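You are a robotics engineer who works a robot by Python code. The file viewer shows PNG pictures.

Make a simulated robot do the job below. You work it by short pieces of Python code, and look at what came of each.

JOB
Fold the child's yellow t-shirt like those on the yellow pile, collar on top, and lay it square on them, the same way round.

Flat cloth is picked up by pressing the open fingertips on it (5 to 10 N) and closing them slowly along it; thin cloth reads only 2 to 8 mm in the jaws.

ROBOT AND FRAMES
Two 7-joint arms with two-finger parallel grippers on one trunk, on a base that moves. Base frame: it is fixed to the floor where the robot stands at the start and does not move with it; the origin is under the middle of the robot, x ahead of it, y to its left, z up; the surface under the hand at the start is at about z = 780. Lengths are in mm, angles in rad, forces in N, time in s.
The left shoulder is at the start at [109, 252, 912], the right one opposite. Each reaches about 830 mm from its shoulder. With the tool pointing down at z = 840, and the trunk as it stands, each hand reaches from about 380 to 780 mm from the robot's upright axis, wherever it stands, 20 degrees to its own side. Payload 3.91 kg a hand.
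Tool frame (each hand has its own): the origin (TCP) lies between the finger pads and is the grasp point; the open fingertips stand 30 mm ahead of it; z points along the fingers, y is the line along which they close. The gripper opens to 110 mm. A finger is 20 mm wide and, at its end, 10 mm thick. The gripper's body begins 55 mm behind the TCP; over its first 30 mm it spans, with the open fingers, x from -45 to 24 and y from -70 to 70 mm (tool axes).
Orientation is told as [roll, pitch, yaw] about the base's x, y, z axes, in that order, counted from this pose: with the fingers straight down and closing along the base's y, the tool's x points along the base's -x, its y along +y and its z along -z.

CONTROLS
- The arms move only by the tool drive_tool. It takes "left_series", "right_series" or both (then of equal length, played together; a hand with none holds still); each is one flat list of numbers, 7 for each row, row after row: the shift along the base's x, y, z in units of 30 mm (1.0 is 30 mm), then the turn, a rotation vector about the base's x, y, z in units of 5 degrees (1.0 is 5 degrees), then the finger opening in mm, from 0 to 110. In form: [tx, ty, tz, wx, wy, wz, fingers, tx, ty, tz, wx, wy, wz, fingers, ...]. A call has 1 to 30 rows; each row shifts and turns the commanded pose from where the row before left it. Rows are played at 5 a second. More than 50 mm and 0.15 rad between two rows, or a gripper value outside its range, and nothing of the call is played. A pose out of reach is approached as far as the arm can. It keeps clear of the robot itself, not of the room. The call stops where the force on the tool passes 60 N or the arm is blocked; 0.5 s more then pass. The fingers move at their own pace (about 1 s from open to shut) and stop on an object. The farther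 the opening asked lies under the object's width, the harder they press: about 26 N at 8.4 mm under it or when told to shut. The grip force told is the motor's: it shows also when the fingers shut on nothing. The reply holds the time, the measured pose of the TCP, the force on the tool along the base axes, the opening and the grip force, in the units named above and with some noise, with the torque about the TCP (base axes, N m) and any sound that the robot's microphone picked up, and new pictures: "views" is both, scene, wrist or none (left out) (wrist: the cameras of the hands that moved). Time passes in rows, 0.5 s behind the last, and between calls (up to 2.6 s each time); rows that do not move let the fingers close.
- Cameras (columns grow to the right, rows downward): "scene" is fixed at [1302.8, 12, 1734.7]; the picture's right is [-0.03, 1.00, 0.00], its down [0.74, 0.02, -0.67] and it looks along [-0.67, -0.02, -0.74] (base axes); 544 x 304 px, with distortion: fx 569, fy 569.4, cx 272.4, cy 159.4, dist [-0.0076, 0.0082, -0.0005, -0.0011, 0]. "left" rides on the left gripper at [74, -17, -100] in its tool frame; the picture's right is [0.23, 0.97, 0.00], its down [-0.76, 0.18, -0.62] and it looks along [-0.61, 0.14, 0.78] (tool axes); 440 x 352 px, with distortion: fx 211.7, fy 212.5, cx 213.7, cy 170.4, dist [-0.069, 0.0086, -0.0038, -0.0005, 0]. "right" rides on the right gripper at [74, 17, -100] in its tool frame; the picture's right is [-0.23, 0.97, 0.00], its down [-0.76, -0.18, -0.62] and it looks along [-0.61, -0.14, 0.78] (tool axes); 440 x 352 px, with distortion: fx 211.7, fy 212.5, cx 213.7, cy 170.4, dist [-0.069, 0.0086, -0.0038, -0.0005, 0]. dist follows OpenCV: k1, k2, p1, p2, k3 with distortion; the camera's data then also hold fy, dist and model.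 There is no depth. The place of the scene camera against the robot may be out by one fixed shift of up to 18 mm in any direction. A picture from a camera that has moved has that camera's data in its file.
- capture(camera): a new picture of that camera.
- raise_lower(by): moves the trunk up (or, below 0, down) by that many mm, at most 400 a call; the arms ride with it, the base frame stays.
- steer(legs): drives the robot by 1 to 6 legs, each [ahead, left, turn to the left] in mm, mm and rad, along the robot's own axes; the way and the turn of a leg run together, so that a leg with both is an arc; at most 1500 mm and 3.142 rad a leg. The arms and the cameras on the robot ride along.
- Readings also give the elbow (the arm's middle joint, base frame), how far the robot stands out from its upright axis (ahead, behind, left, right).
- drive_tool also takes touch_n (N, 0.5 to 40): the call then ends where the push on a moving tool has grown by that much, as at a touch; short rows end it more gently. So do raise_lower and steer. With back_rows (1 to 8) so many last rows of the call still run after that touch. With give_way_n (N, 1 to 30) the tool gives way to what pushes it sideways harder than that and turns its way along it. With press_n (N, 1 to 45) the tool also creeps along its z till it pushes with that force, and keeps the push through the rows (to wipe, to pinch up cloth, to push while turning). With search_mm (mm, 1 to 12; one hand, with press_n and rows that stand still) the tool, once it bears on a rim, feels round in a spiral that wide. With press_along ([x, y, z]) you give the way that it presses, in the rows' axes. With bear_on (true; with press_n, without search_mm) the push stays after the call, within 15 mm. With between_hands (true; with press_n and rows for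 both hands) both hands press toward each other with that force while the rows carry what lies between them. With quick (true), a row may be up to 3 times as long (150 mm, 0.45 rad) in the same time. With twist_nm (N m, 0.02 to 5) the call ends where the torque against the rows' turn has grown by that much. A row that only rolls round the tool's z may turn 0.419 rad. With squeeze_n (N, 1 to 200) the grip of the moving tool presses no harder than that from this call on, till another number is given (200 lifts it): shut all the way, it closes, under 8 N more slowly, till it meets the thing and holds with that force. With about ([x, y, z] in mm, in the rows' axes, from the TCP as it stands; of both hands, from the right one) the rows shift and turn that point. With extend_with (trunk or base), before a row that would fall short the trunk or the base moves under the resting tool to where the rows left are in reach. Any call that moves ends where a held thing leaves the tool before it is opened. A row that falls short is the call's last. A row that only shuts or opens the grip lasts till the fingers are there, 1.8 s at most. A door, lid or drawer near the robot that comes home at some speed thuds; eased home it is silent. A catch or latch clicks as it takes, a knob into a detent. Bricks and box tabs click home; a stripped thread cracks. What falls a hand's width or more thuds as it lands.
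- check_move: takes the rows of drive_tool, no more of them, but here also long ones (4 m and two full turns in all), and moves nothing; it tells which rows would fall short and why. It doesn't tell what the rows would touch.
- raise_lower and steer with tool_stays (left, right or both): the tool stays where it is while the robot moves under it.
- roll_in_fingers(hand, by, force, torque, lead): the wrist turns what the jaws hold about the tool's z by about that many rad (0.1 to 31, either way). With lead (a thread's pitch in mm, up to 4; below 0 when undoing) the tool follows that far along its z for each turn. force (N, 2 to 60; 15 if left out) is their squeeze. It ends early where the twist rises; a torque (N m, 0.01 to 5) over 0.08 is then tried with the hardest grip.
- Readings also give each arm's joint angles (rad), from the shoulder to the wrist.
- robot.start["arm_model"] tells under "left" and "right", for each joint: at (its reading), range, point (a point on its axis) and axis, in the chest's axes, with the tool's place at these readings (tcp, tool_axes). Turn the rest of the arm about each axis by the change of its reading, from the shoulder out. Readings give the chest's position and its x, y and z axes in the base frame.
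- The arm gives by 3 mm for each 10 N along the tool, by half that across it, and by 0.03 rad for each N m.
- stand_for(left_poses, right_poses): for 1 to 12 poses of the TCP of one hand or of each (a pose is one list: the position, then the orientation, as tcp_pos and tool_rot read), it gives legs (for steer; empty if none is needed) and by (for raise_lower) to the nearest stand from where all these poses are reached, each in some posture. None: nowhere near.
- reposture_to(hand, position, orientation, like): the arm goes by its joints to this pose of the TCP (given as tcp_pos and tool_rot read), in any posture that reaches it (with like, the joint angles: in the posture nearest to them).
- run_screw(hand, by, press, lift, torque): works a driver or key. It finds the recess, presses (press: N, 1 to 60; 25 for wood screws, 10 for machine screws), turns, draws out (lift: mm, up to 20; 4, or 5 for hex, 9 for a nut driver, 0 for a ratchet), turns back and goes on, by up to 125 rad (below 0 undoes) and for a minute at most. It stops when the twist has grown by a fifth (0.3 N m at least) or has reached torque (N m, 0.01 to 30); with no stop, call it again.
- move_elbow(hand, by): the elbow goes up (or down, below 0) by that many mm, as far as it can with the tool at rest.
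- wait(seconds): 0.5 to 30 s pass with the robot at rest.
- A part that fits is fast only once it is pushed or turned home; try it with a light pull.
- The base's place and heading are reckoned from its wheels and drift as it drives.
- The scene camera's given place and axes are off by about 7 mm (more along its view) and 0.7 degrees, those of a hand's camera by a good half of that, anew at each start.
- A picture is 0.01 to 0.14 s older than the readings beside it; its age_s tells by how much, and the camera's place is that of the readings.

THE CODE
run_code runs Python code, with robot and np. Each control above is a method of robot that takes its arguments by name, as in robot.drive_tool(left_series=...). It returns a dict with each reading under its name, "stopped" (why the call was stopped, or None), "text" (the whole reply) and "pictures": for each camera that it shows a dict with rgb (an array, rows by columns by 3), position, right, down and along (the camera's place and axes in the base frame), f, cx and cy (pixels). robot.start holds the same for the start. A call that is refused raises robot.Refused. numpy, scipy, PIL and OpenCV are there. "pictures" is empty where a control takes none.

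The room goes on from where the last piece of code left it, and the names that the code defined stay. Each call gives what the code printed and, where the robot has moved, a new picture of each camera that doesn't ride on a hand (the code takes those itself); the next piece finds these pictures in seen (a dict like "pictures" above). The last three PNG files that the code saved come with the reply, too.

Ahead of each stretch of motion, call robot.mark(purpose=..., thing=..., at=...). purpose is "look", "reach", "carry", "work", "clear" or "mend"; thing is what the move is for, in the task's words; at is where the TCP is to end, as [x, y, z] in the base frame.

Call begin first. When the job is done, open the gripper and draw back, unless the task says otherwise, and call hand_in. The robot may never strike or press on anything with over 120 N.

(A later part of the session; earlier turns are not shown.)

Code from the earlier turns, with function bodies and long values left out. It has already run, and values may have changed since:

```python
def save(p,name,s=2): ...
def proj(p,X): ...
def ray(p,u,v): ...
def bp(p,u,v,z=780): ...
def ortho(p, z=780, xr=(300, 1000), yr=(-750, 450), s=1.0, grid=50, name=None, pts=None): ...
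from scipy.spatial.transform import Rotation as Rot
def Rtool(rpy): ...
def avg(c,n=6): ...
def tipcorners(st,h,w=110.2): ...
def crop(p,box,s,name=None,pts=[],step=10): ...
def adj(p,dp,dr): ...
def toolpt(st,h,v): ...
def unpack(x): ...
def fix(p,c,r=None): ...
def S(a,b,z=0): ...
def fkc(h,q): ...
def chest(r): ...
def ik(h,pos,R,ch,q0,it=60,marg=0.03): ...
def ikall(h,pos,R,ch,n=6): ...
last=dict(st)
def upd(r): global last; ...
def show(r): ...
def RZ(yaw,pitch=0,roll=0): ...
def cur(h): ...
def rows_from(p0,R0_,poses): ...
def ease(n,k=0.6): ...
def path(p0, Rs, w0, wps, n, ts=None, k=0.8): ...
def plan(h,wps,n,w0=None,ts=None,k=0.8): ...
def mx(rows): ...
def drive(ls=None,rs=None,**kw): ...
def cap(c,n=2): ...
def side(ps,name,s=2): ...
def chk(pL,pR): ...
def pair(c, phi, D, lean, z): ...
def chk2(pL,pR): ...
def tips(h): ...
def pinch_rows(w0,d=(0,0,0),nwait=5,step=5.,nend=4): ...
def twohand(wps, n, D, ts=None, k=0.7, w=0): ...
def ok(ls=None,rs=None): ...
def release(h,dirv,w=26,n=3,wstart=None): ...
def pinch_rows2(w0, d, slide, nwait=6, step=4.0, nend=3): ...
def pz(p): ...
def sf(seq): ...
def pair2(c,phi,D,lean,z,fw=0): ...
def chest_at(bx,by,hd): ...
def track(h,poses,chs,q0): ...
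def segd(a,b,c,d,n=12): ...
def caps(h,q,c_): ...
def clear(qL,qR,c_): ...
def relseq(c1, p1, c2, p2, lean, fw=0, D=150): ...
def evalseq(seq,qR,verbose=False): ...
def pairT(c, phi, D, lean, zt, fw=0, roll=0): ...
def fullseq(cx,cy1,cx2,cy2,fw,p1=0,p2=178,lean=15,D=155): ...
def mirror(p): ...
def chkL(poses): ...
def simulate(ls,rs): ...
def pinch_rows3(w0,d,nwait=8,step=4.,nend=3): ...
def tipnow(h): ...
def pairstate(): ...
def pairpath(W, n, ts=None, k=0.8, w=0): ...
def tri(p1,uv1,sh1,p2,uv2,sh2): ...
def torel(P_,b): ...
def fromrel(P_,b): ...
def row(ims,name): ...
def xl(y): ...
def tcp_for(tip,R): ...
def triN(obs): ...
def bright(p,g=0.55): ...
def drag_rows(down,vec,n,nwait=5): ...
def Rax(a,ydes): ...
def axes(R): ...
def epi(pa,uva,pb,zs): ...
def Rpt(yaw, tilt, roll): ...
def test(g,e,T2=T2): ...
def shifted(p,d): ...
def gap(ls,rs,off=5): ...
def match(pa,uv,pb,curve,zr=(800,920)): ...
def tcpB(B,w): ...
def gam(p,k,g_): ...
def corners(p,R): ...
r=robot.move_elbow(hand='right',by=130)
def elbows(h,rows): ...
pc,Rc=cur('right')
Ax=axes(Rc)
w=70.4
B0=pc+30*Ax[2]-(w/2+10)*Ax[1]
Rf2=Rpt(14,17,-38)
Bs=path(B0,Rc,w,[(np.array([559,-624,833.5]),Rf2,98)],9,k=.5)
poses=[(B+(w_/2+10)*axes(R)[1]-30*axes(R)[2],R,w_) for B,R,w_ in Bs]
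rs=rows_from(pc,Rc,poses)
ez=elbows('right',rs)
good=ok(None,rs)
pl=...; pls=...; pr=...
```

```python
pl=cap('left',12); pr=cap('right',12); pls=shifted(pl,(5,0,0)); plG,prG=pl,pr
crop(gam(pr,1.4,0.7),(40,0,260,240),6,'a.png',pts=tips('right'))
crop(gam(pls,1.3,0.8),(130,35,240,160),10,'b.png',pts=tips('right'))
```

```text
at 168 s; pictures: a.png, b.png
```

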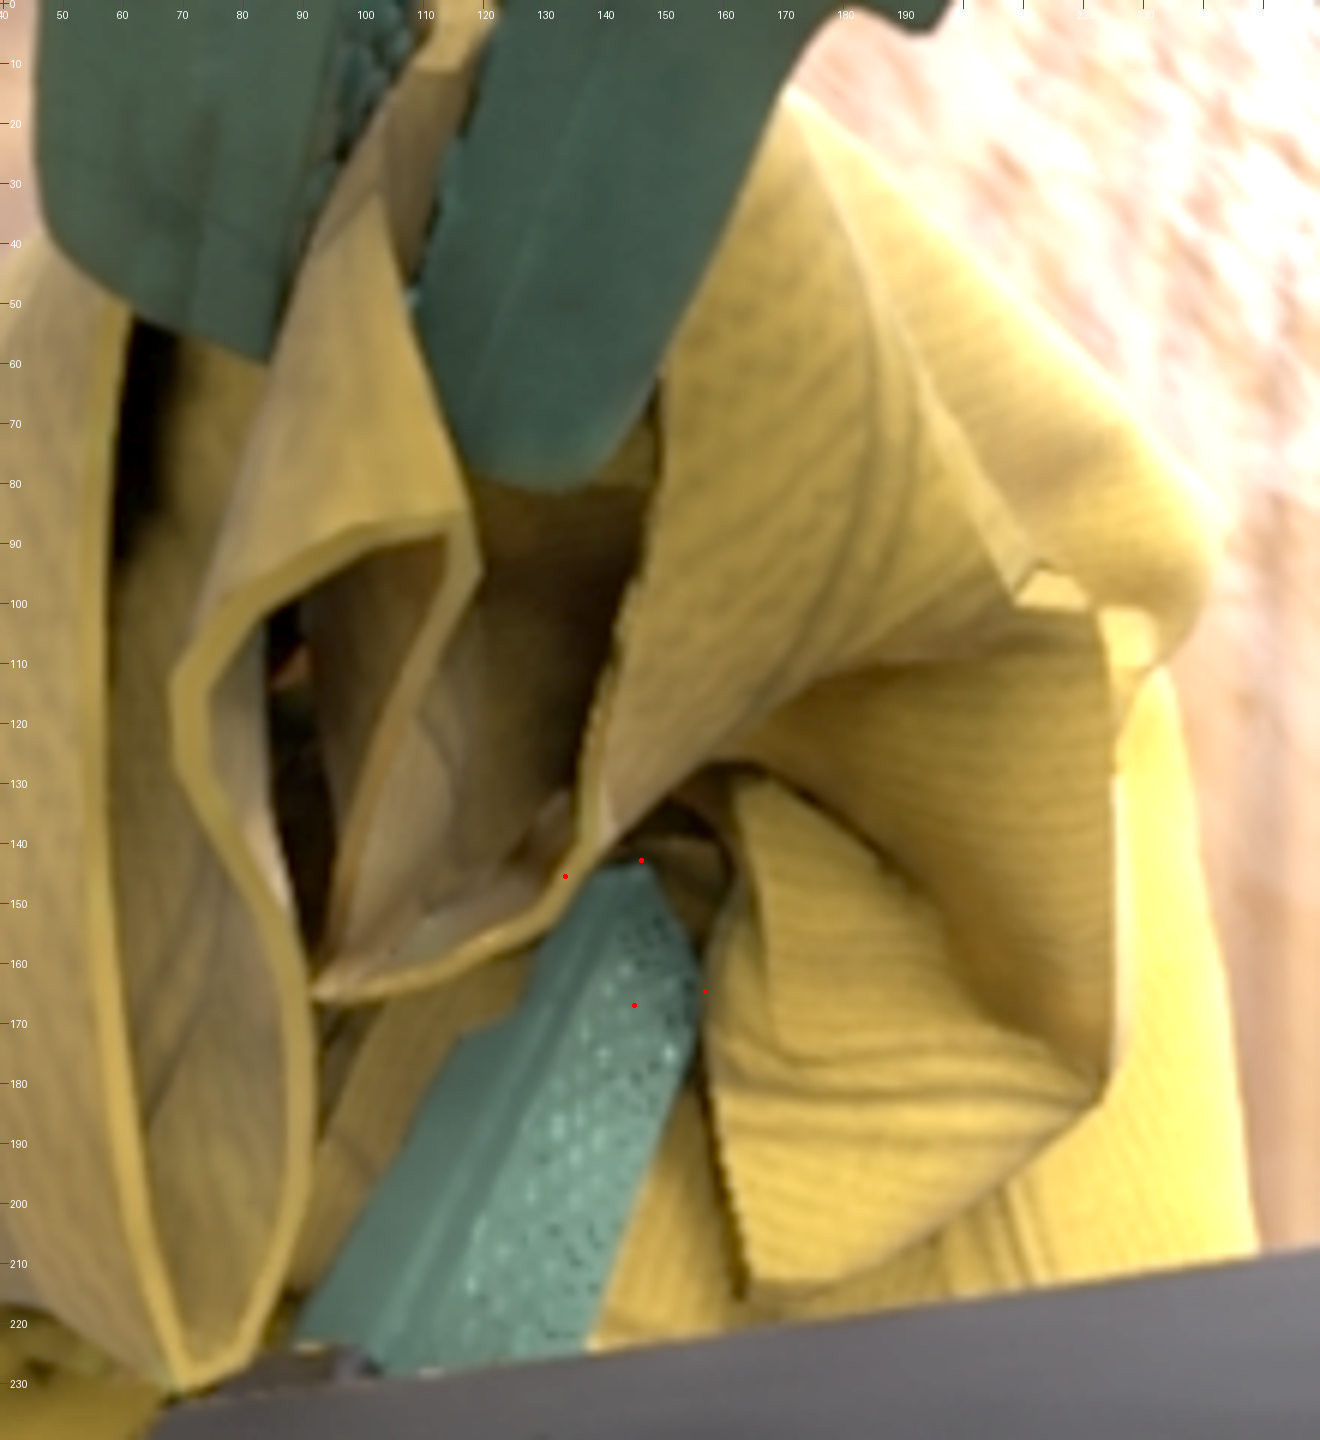

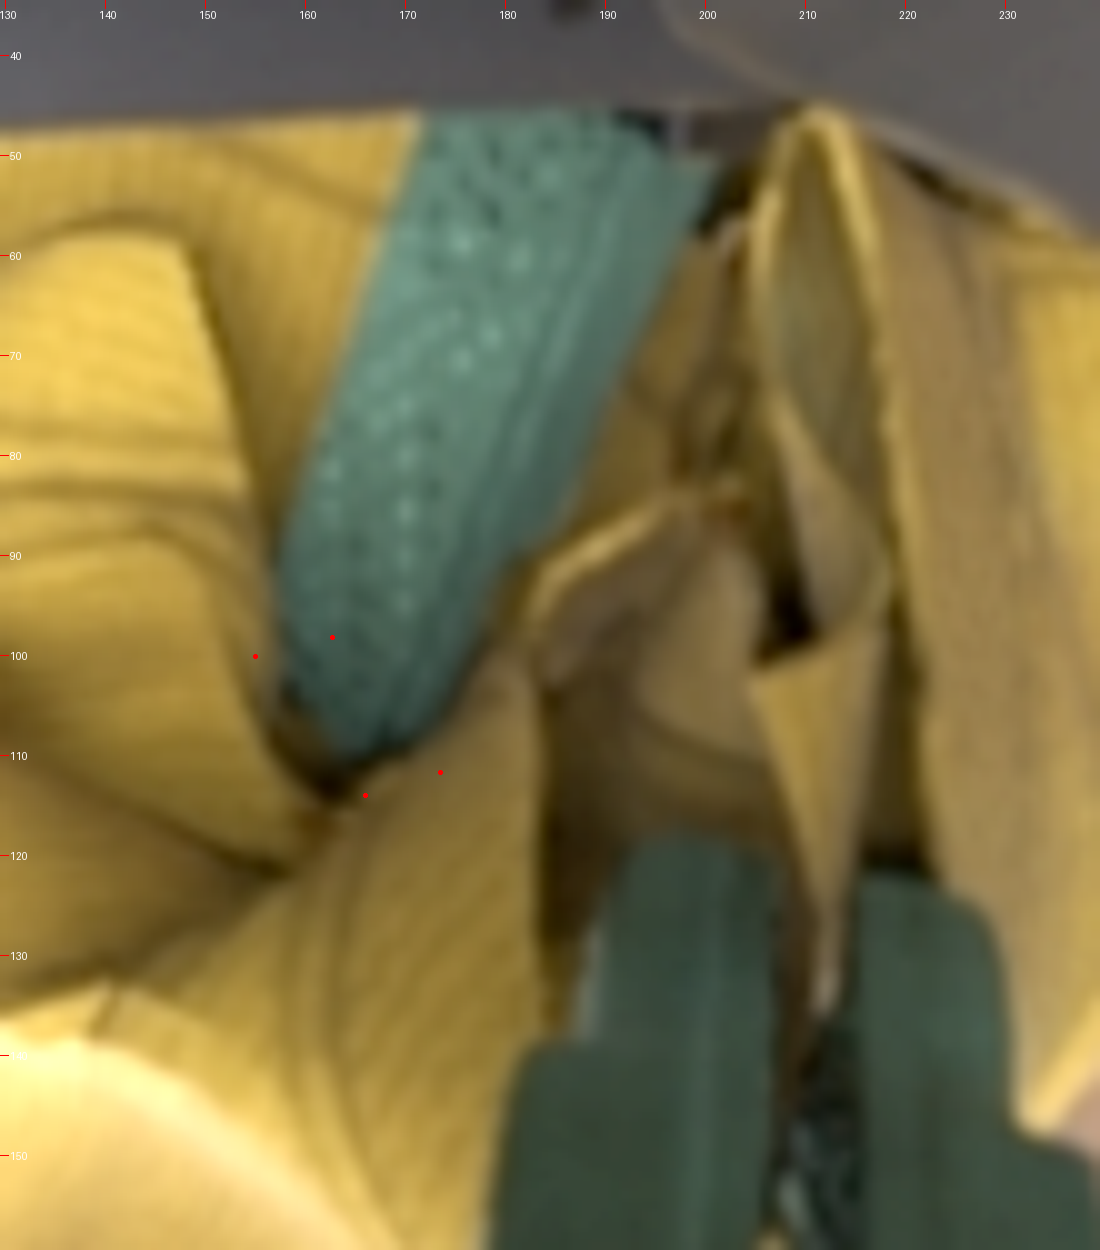

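```python
for nm,a,b in [('far collar tip',(202,84),(92,165)),('band bend',(183,94),(132,150)),('V',(161,114),(158,134)),('armhole pt',(154,84),(158,181)),('stitch corner',(145,87),(171,176)),('corner',(147,59),(164,213)),('far pleat',(98,86),(222,183)),('crest kink',(128,137),(223,101)),('near collar tip',(211,46),(70,231)),('back collar peak',(205,102),(116,87)),('valley',(157,122),(163,127))]:
    print(nm,triN([(pls,a),(pr,b)]))
print(pr['position'].round(),pl['position'].round())
```

```text
far collar tip (array([ 527.9, -669.7,  889.3]), [0.3, 0.3])
band bend (array([ 540.2, -661.3,  895.7]), [0.4, 0.4])
V (array([ 557.6, -631.1,  874.7]), [1.3, 1.3])
armhole pt (array([ 571.8, -646.2,  846.3]), [0.9, 0.9])
stitch corner (array([ 578. , -643.9,  853.7]), [1.4, 1.4])
corner (array([ 581.2, -665.4,  840. ]), [0.8, 0.8])
far pleat (array([ 622.2, -635.9,  854. ]), [0.9, 0.9])
crest kink (array([ 574.8, -626.8,  914.4]), [0.7, 0.7])
near collar tip (array([ 527. , -697.1,  897.3]), [0.2, 0.2])
back collar peak (array([ 525.1, -675.1,  937.4]), [0.1, 0.1])
valley (array([ 561.7, -619.8,  869.7]), [1.2, 1.2])
[ 524. -712.  973.] [ 525. -719. 1053.]
at 168 s; pictures: none, as the robot has not moved
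```

```python
def Pd_now():
    p,R=cur('right'); A=axes(R); return p+30*A[2]-last['right_gripper_width']/2*A[1]
def padposes(wps,n,ts=None,k=.6):
    p,R=cur('right'); w0=last['right_gripper_width']
    return [(P_+w_/2*axes(R_)[1]-30*axes(R_)[2],R_,w_) for P_,R_,w_ in path(Pd_now(),R,w0,wps,n,ts,k)]
print(Pd_now())
poses=padposes([(np.array([565,-608,843.]),Rpt(12,17,-58),92),(np.array([574,-604,851.]),Rpt(10,17,-84),85)],12,[.5,1])
pc,Rc=cur('right')
for p,R,w_ in poses[2::3]:
    c=corners(p,R); print(p.round(),'low',c[c[:,2].argmin()].round(),'other tip',(p+30*axes(R)[2]+w_/2*axes(R)[1]).round(),'cam',(p+np.array([74,17,-100])@axes(R)).round())
rs=rows_from(pc,Rc,poses)
simulate([0.]*len(rs),rs); ez=elbows('right',rs); good=ok(None,rs)
```

```text
[ 565.526 -622.833  841.041]
[ 593. -642.  882.] low [ 559. -712.  820.] other tip [ 635. -612.  906.] cam [ 536. -708.  973.]
[ 599. -637.  875.] low [ 548. -703.  819.] other tip [ 644. -610.  890.] cam [ 559. -705.  973.]
[ 606. -637.  868.] low [ 539. -697.  824.] other tip [ 653. -613.  871.] cam [ 587. -708.  970.]
[ 611. -638.  864.] low [ 535. -694.  830.] other tip [ 658. -616.  859.] cam [ 607. -712.  965.]
ik err 0.0 0.001 clear [24, 22, 21, 21, 21, 23, 24, 27, 32, 36, 41, 45] ('cam', 'cam')
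elbow z [933, 931, 930, 928, 926, 924, 923, 922, 922, 921, 921, 921] q end [ 1.22  0.88 -1.18  2.09 -2.    0.29 -0.28]
[(np.float64(3.5), np.float64(0.09))] every row is in reach
at 168 s; pictures: scene
```

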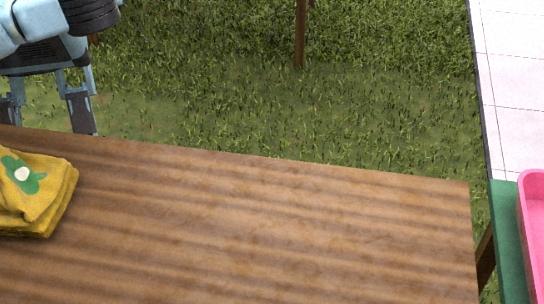

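```python
poses=padposes([(np.array([566,-609,843.5]),Rpt(9,18,-60),104),(np.array([574,-604,851.]),Rpt(4,18,-84),110)],12,[.5,1])
for p,R,w_ in poses[2::3]:
    c=corners(p,R); print(p.round(),'low',c[c[:,2].argmin()].round(),'minx',c[c[:,0].argmin()].round(),'cam',(p+np.array([74,17,-100])@axes(R)).round())
rs=rows_from(pc,Rc,poses)
simulate([0.]*len(rs),rs); ez=elbows('right',rs); good=ok(None,rs)
if good and ez>915:
    robot.mark(purpose='mend',thing="yellow t-shirt's far shoulder, finger under it",at=[float(v) for v in poses[-1][0]])
    drive(None,rs,touch_n=5); print(last['right_elbow'])
    pl=cap('left',10); pr=cap('right',10); pls=shifted(pl,(5,0,0))
    side([pl,bright(pr,1.3)],'a.png',2)
    crop(gam(pls,1.2,0.8),(80,30,230,160),8,'b.png',pts=tips('right'))
    print(np.round(tips('right')))
```

```text
[ 597. -642.  883.] low [ 562. -713.  823.] minx [ 512. -716.  879.] cam [ 543. -708.  975.]
[ 607. -636.  877.] low [ 558. -705.  824.] minx [ 522. -709.  890.] cam [ 574. -705.  977.]
[ 619. -634.  870.] low [ 556. -700.  829.] minx [ 538. -706.  901.] cam [ 609. -705.  974.]
[ 627. -635.  866.] low [ 557. -698.  833.] minx [ 549. -705.  908.] cam [ 631. -707.  968.]
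ik err 0.0 0.001 clear [23, 20, 19, 18, 21, 21, 24, 29, 36, 42, 48, 53] ('cam', 'cam')
elbow z [934, 936, 937, 940, 942, 946, 950, 955, 959, 957, 954, 951] q end [ 1.46  0.88 -1.4   1.98 -1.36  0.24 -0.83]
[(np.float64(4.8), np.float64(0.086))] every row is in reach
t 171.2 stopped None
left [511.9, -648.2, 954.0] [-0.3  0.1 89.8] F [0.2, 0.1, -0.3] w 3.7 26.0 q [2.384, 0.099, -1.735, 1.904, -1.328, 1.351, -0.059]
right [626.0, -634.9, 866.1] [ 16.8  70.9 -75.9] F [-0.2, -0.2, -0.3] w 108.5 0.1 q [1.449, 0.883, -1.375, 1.988, -1.379, 0.265, -0.812]
[516.8, -1103.9, 975.0]
[[ 565. -608.  841.]
 [ 575. -608.  842.]
 [ 683. -611.  852.]
 [ 693. -612.  853.]
 [ 563. -601.  860.]
 [ 573. -602.  861.]
 [ 681. -605.  871.]
 [ 691. -605.  872.]]
at 171 s; pictures: scene, a.png, b.png
```

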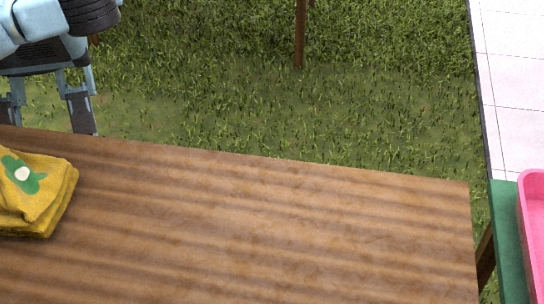

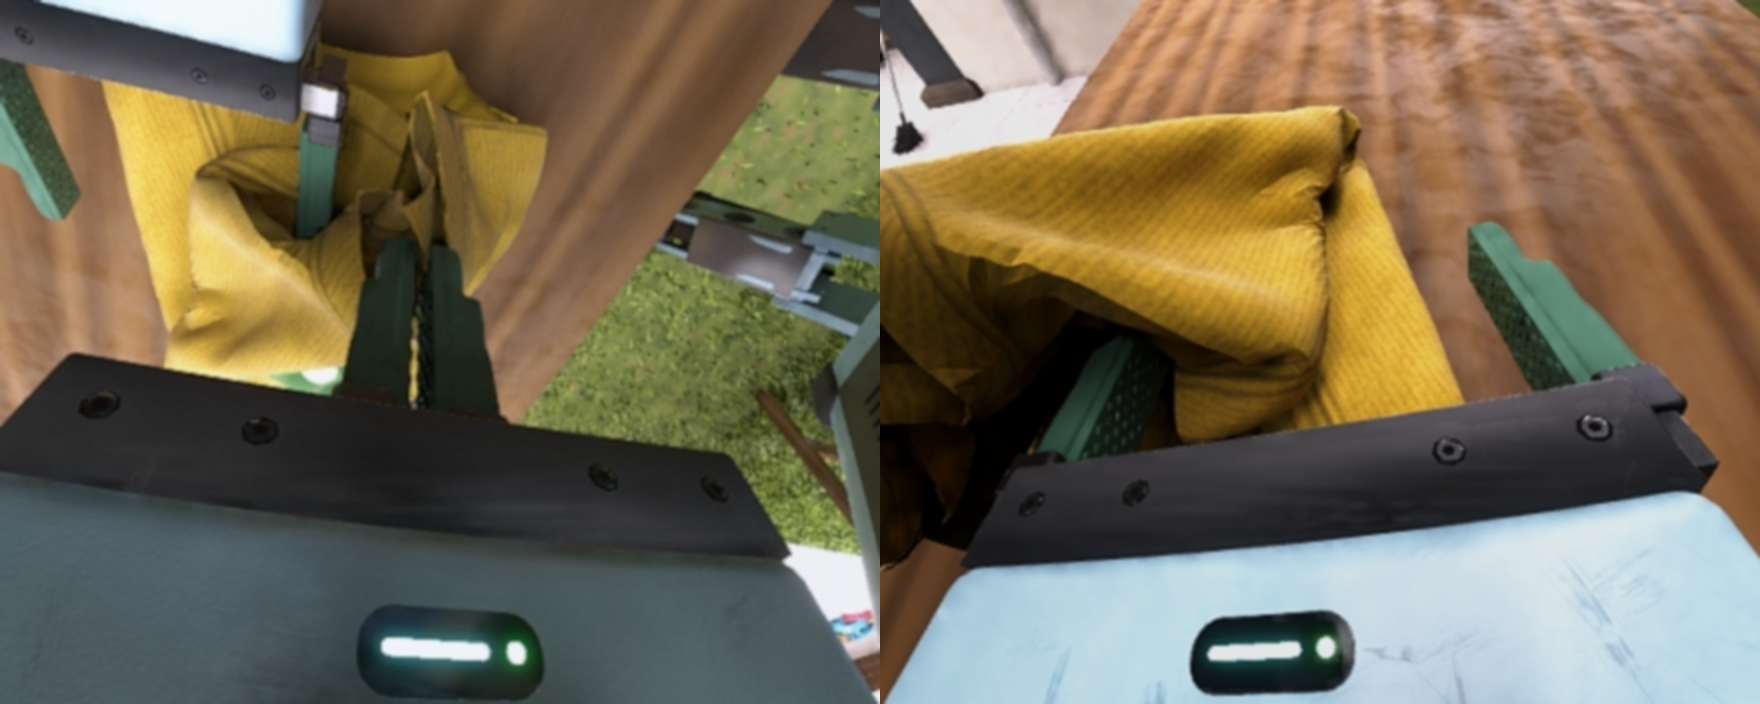

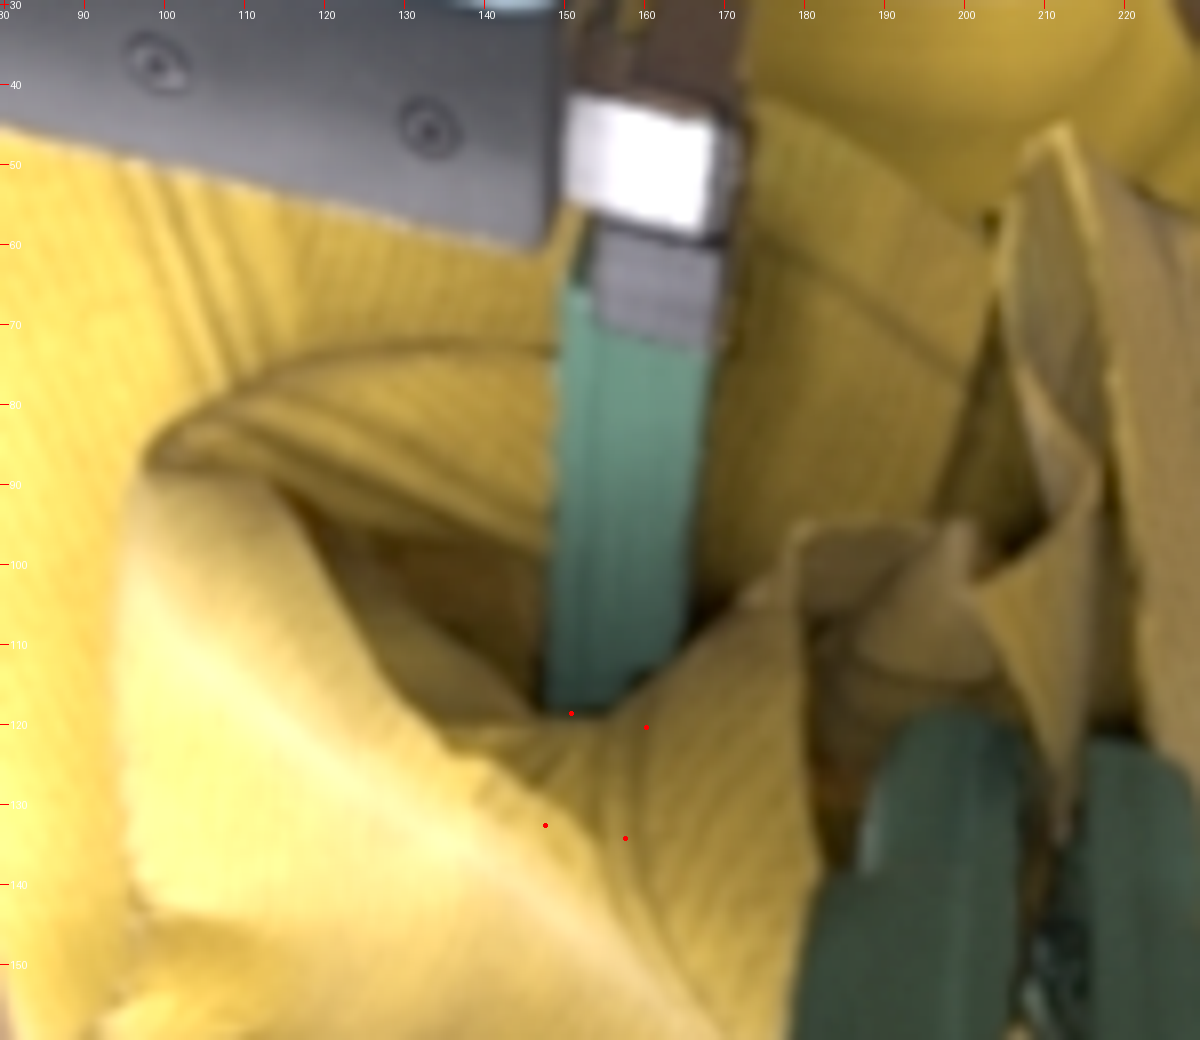

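```python
pl=cap('left',16); pr=cap('right',16); pls=shifted(pl,(5,0,0)); plH,prH=pl,pr
crop(gam(pr,1.6,0.55),(0,100,240,250),6,'a.png',pts=tips('right'))
crop(gam(pls,1.5,0.8),(100,65,215,150),12,'b.png',pts=tips('right'))
```

```text
at 171 s; pictures: a.png, b.png
```

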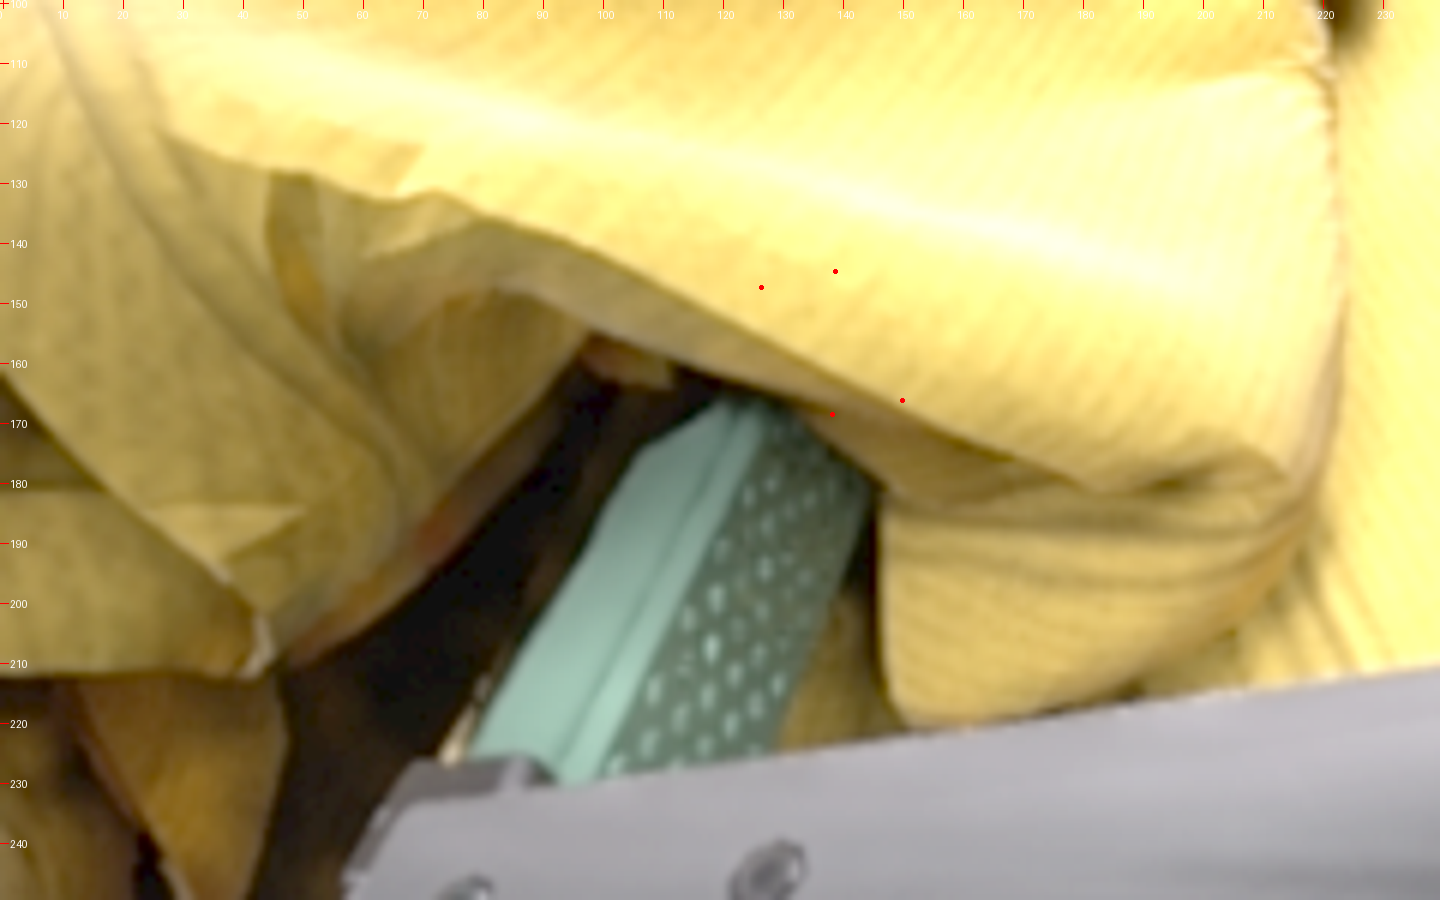

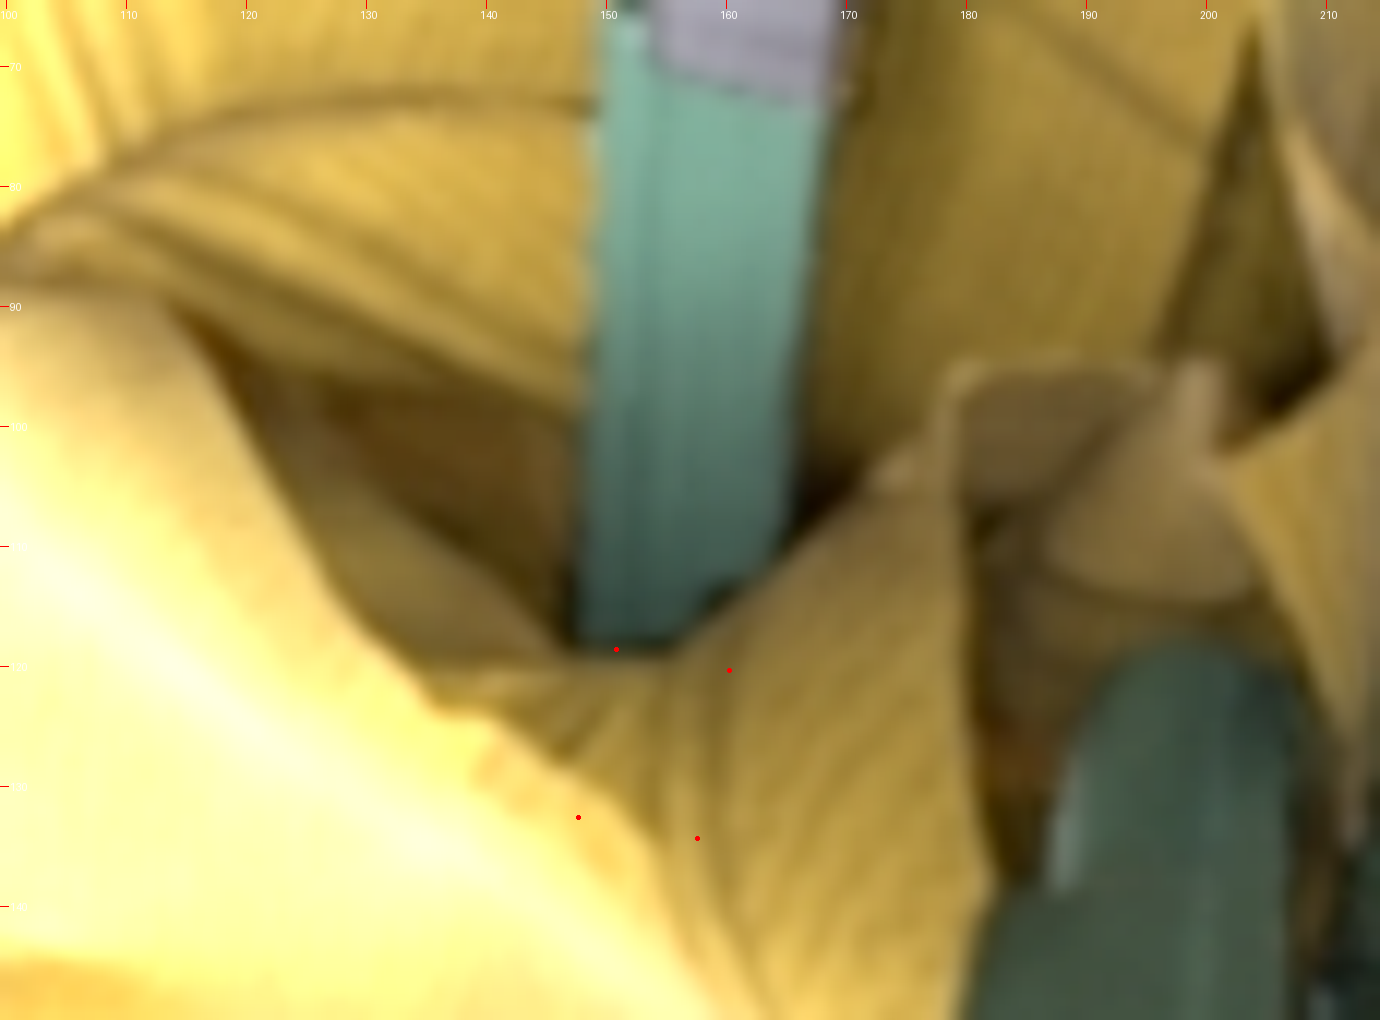

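```python
pc,Rc=cur('right'); pL,RL=cur('left')
poses=padposes([(np.array([622,-606,857.]),Rpt(4,17,-84),110)],10)
rs=rows_from(pc,Rc,poses)
ls=plan('left',[(np.array([526,-650,946.]),RZ(90),0),(np.array([540,-654,934.]),RZ(90),0)],10,w0=0,k=.6)
simulate(ls,rs); ez=elbows('right',rs); good=ok(ls,rs)
if good and ez>915:
    robot.mark(purpose='mend',thing="yellow t-shirt's far shoulder, pushed out to the pile's edge",at=[float(v) for v in poses[-1][0]])
    drive(ls,rs); print(last['right_elbow'])
    pl=cap('left',10); pr=cap('right',10); pls=shifted(pl,(5,0,0))
    side([pl,bright(pr,1.3)],'a.png',2)
    crop(gam(pls,1.1,0.9),(60,30,230,180),7,'b.png',pts=tips('right'))
    print(np.round(tips('right')))
```

```text
ik err 0.0 0.001 clear [53, 53, 53, 54, 54, 55, 55, 56, 57, 57] ('body', 'cam')
elbow z [948, 947, 945, 944, 942, 941, 939, 938, 937, 937] q end [ 1.38  0.82 -1.2   1.82 -1.15  0.41 -1.07]
[(np.float64(4.6), np.float64(0.002)), (np.float64(6.5), np.float64(0.003))] every row is in reach
t 173.7 stopped None
left [540.0, -653.8, 934.1] [-0.3  0.1 89.8] F [0.1, 0.1, -0.1] w 3.7 25.7 q [2.335, 0.063, -1.766, 1.794, -1.361, 1.342, -0.131]
right [675.3, -636.3, 871.0] [ 19.6  72.2 -73.8] F [-0.4, -0.3, -0.5] w 108.5 0.3 q [1.368, 0.817, -1.192, 1.822, -1.161, 0.41, -1.068]
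[515.9, -1088.0, 954.0]
[[ 614. -608.  846.]
 [ 624. -608.  847.]
 [ 732. -613.  858.]
 [ 742. -613.  859.]
 [ 613. -602.  865.]
 [ 623. -602.  866.]
 [ 731. -607.  877.]
 [ 740. -608.  878.]]
at 175 s; pictures: scene, a.png, b.png
```

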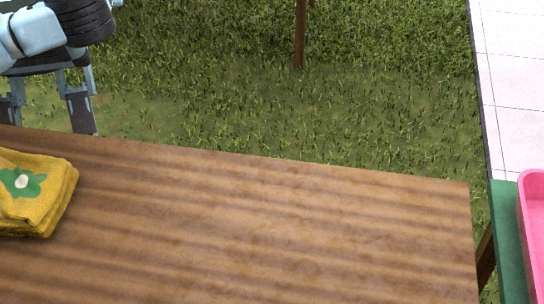

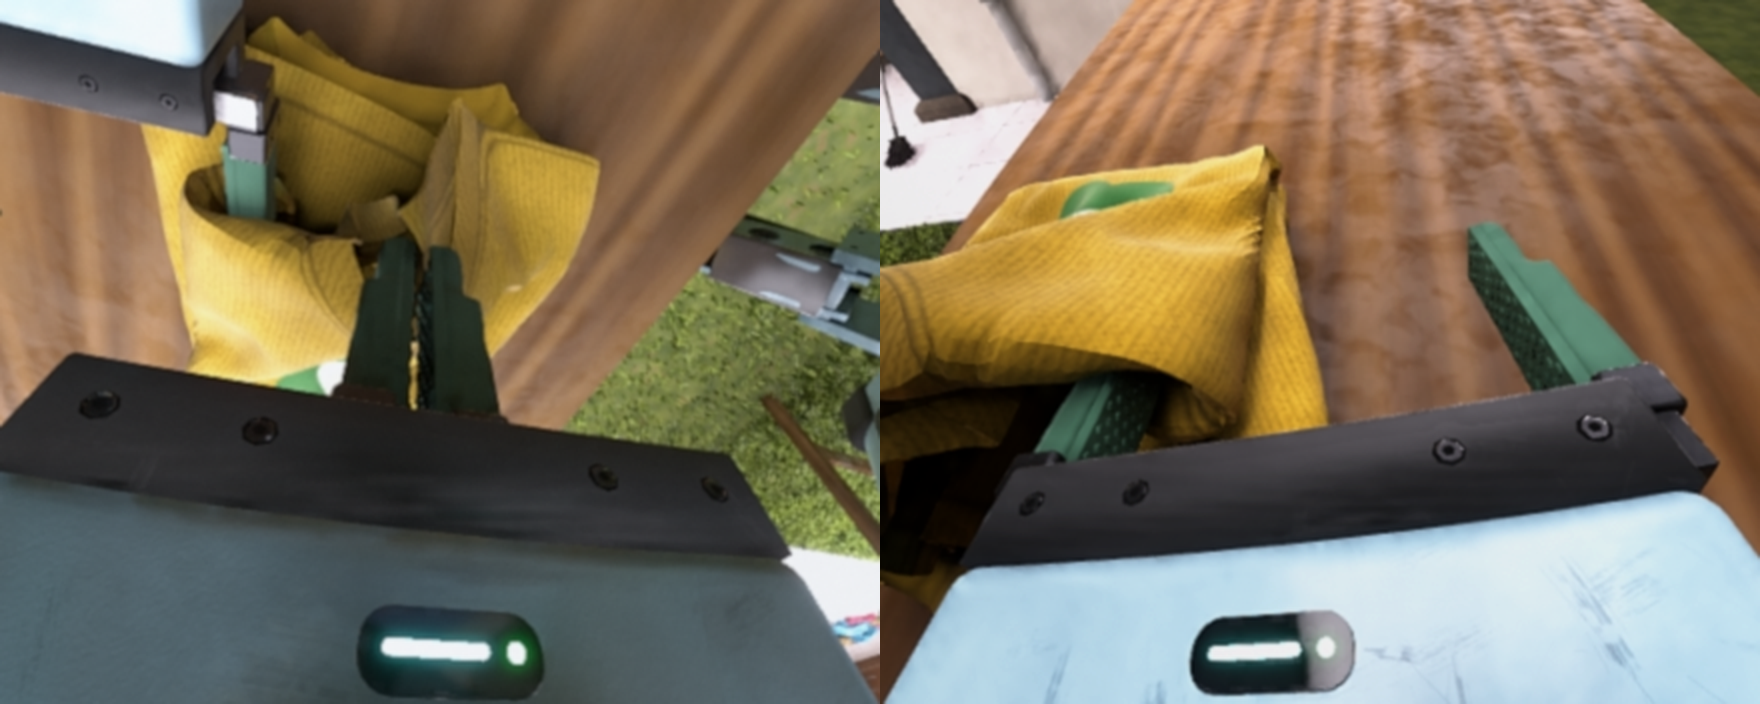

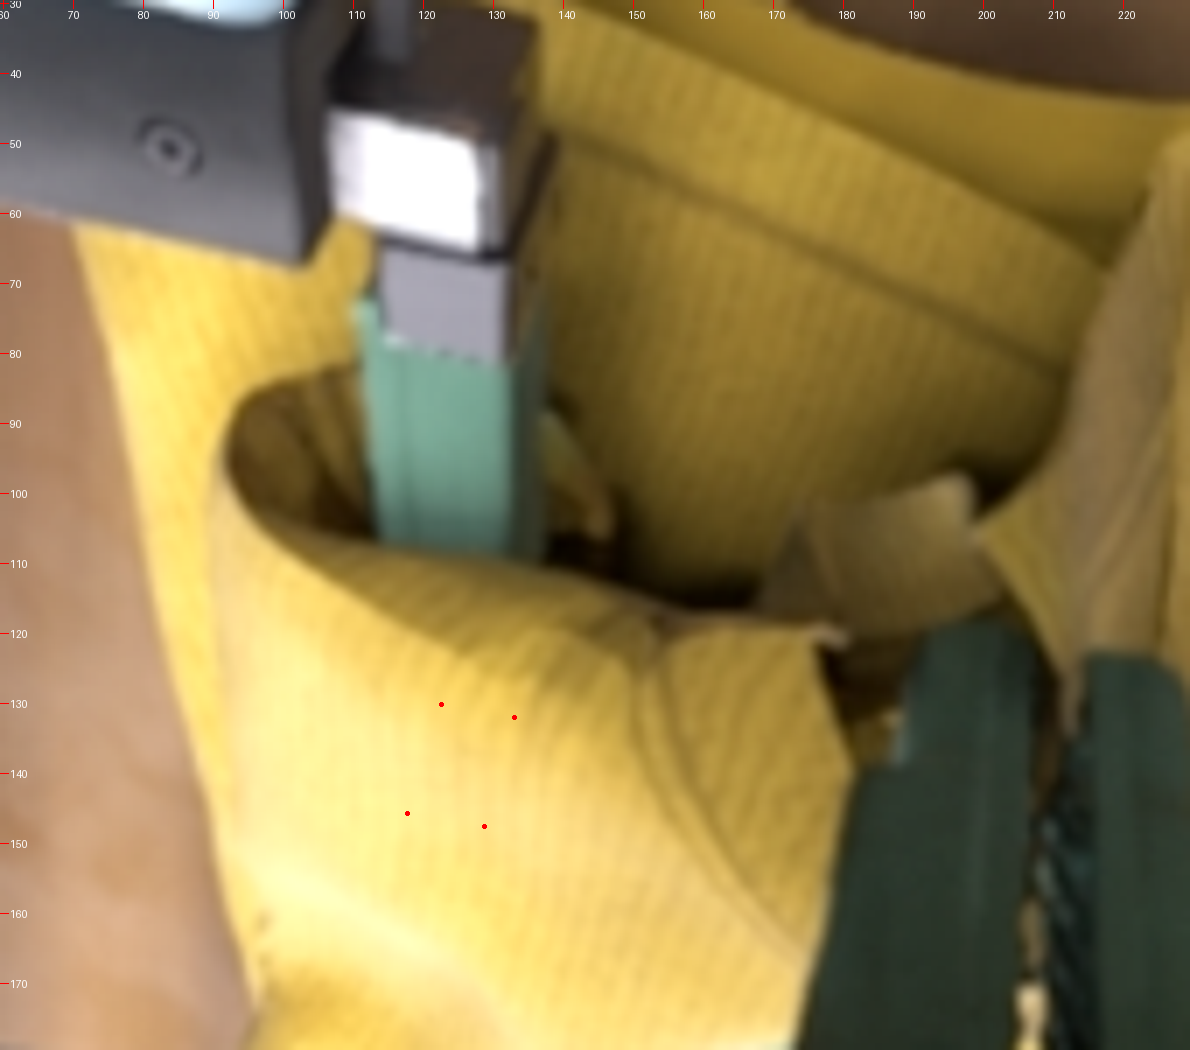

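```python
pc,Rc=cur('right'); pL,RL=cur('left')
Rp=Rpt(4,17,-84)
poses=padposes([(np.array([646,-622,859.]),Rp,110),(np.array([660,-660,858.]),Rp,110)],14,[.45,1])
rs=rows_from(pc,Rc,poses)
ls=plan('left',[(np.array([553,-659,921.]),RZ(90),0),(np.array([570,-666,898.]),RZ(90),0)],14,w0=0,ts=[.45,1],k=.6)
simulate(ls,rs); ez=elbows('right',rs); good=ok(ls,rs)
if good and ez>915:
    robot.mark(purpose='mend',thing="yellow t-shirt's far shoulder, drawn out to the pile's corner",at=[float(v) for v in poses[-1][0]])
    drive(ls,rs); print(last['right_elbow'])
    pl=cap('left',10); pr=cap('right',10); pls=shifted(pl,(5,0,0))
    side([pl,bright(pr,1.3)],'a.png',2)
    crop(gam(pls,1.1,0.9),(40,30,230,185),7,'b.png',pts=tips('right'))
    print(np.round(tips('right')))
```

```text
ik err 0.0 0.001 clear [59, 60, 61, 63, 65, 68, 68, 67, 67, 68, 68, 69, 70, 71] ('body', 'cam')
elbow z [935, 935, 935, 935, 935, 935, 934, 934, 934, 934, 935, 935, 935, 935] q end [ 1.29  0.87 -1.03  1.71 -0.97  0.6  -1.28]
[(np.float64(4.8), np.float64(0.001)), (np.float64(6.5), np.float64(0.001))] every row is in reach
t 178.3 stopped None
left [569.8, -666.6, 897.5] [ 0.2  0.1 90.3] F [0.0, 0.6, -0.3] w 3.7 25.7 q [2.255, -0.005, -1.813, 1.644, -1.405, 1.318, -0.199]
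right [712.8, -691.5, 872.9] [ 19.1  71.8 -74. ] F [-0.3, -0.2, -0.3] w 108.5 0.0 q [1.306, 0.876, -1.049, 1.714, -0.958, 0.59, -1.292]
[501.8, -1108.0, 955.9]
[[ 652. -664.  848.]
 [ 662. -664.  849.]
 [ 770. -668.  860.]
 [ 780. -668.  861.]
 [ 650. -657.  867.]
 [ 660. -658.  868.]
 [ 768. -662.  879.]
 [ 778. -662.  880.]]
at 179 s; pictures: scene, a.png, b.png
```

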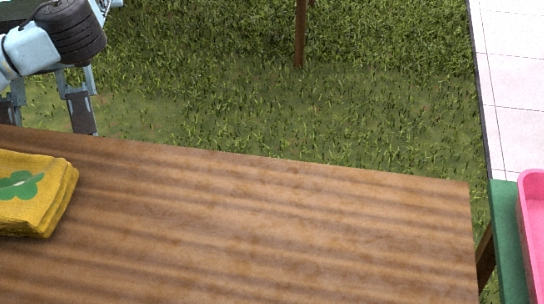

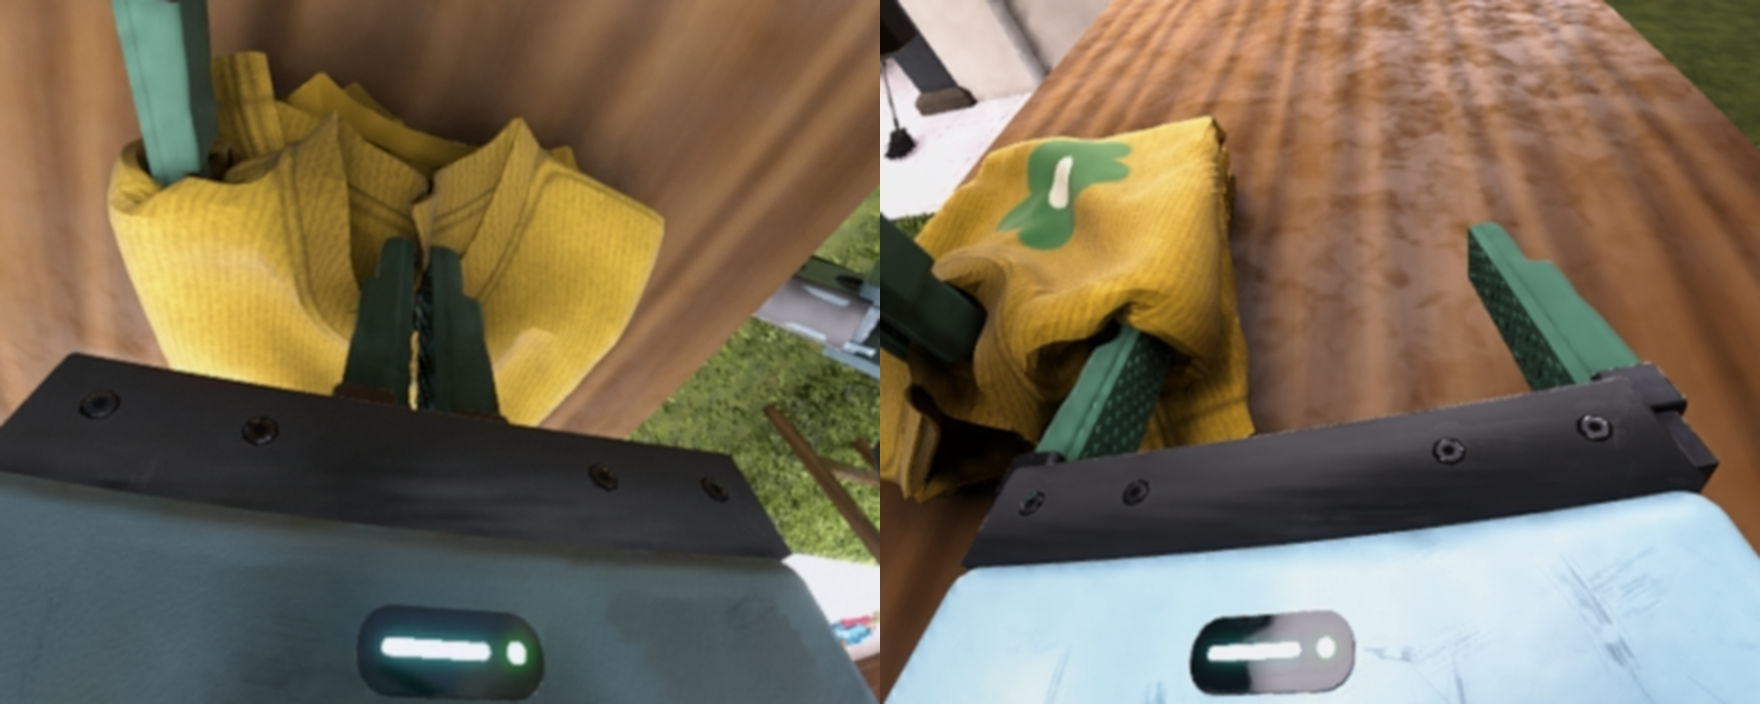

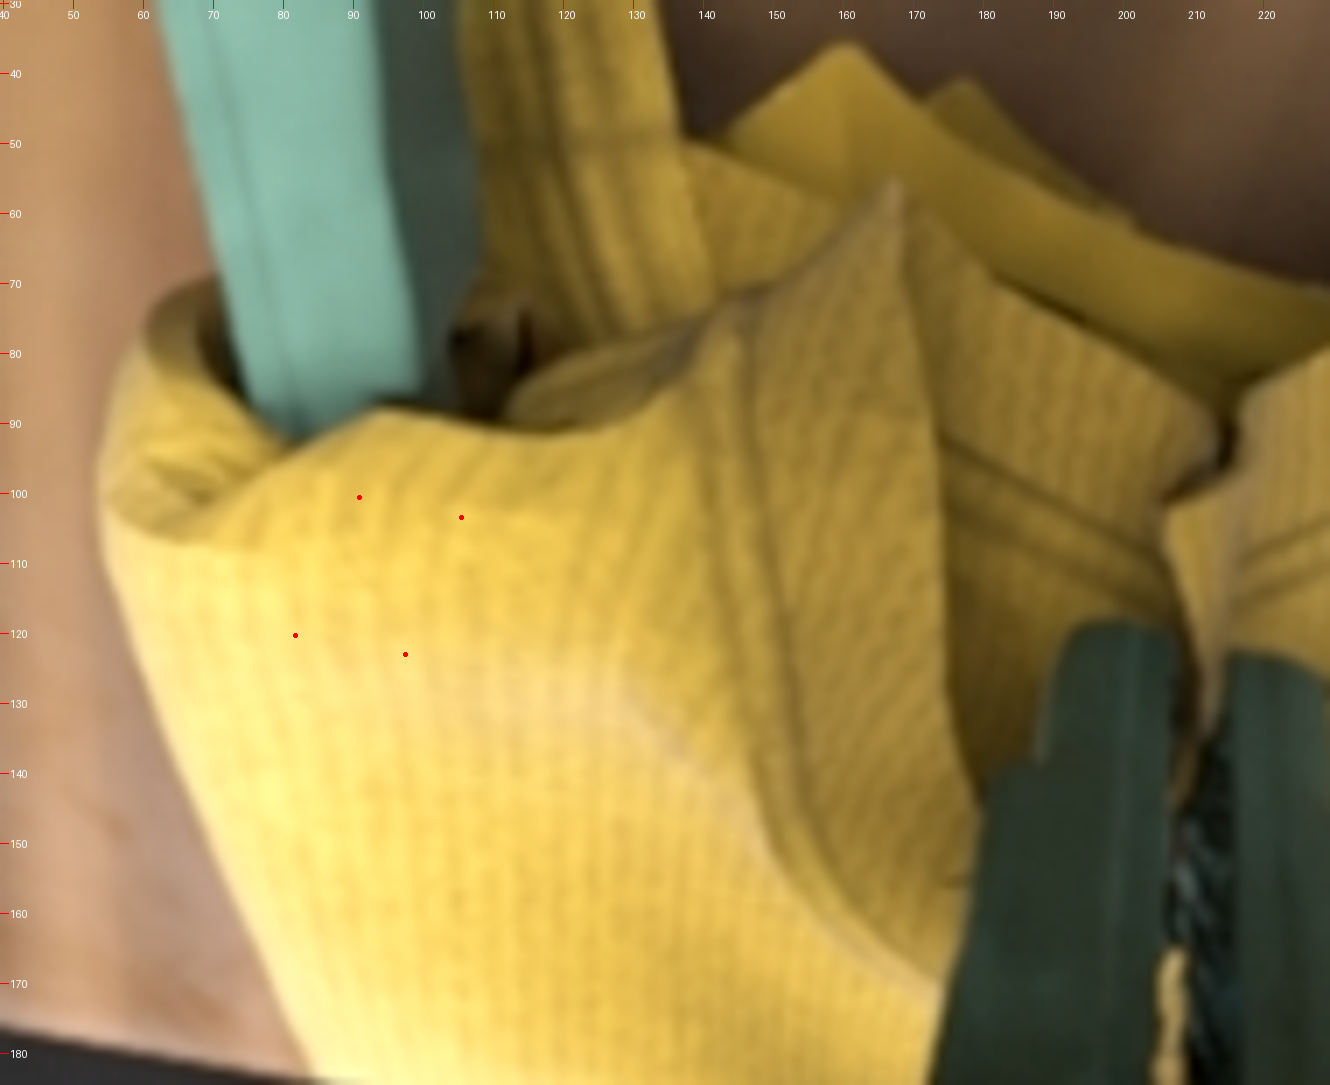

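```python
pl=cap('left',12); pr=cap('right',12); pls=shifted(pl,(5,0,0)); plI,prI=pl,pr
crop(gam(pr,1.3,0.7),(0,110,200,250),7,'a.png',pts=tips('right'))
crop(gam(pls,1.0,1.0),(40,10,350,215),5,'b.png')
crop(cap('scene',4),(0,130,110,250),8,'c.png')
for nm,a,b in [('roll front outer',(60,76),(163,178)),('kink',(80,93),(122,160))]:
    print(nm,triN([(pls,a),(pr,b)]))
for nm,uv,zs in [('far collar tip',(167,55),(840,850,860)),('near collar tip',(259,59),(840,850,860)),('near corner',(331,109),(830,840,850)),('pile far tip',(160,36),(808,816)),('hem far flap',(133,26),(815,825))]:
    print(nm,[bp(pls,*uv,z).round().tolist() for z in zs])
```

```text
roll front outer (array([ 675.5, -681.5,  857.5]), [0.8, 0.8])
kink (array([ 654.6, -679.4,  876.9]), [1.4, 1.4])
far collar tip [[612.0, -703.0, 840.0], [611.0, -706.0, 850.0], [609.0, -708.0, 860.0]]
near collar tip [[551.0, -715.0, 840.0], [554.0, -717.0, 850.0], [556.0, -718.0, 860.0]]
near corner [[477.0, -693.0, 830.0], [483.0, -696.0, 840.0], [490.0, -698.0, 850.0]]
pile far tip [[624.0, -709.0, 808.0], [622.0, -710.0, 816.0]]
hem far flap [[642.0, -712.0, 815.0], [639.0, -713.0, 825.0]]
at 179 s; pictures: a.png, b.png, c.png
```

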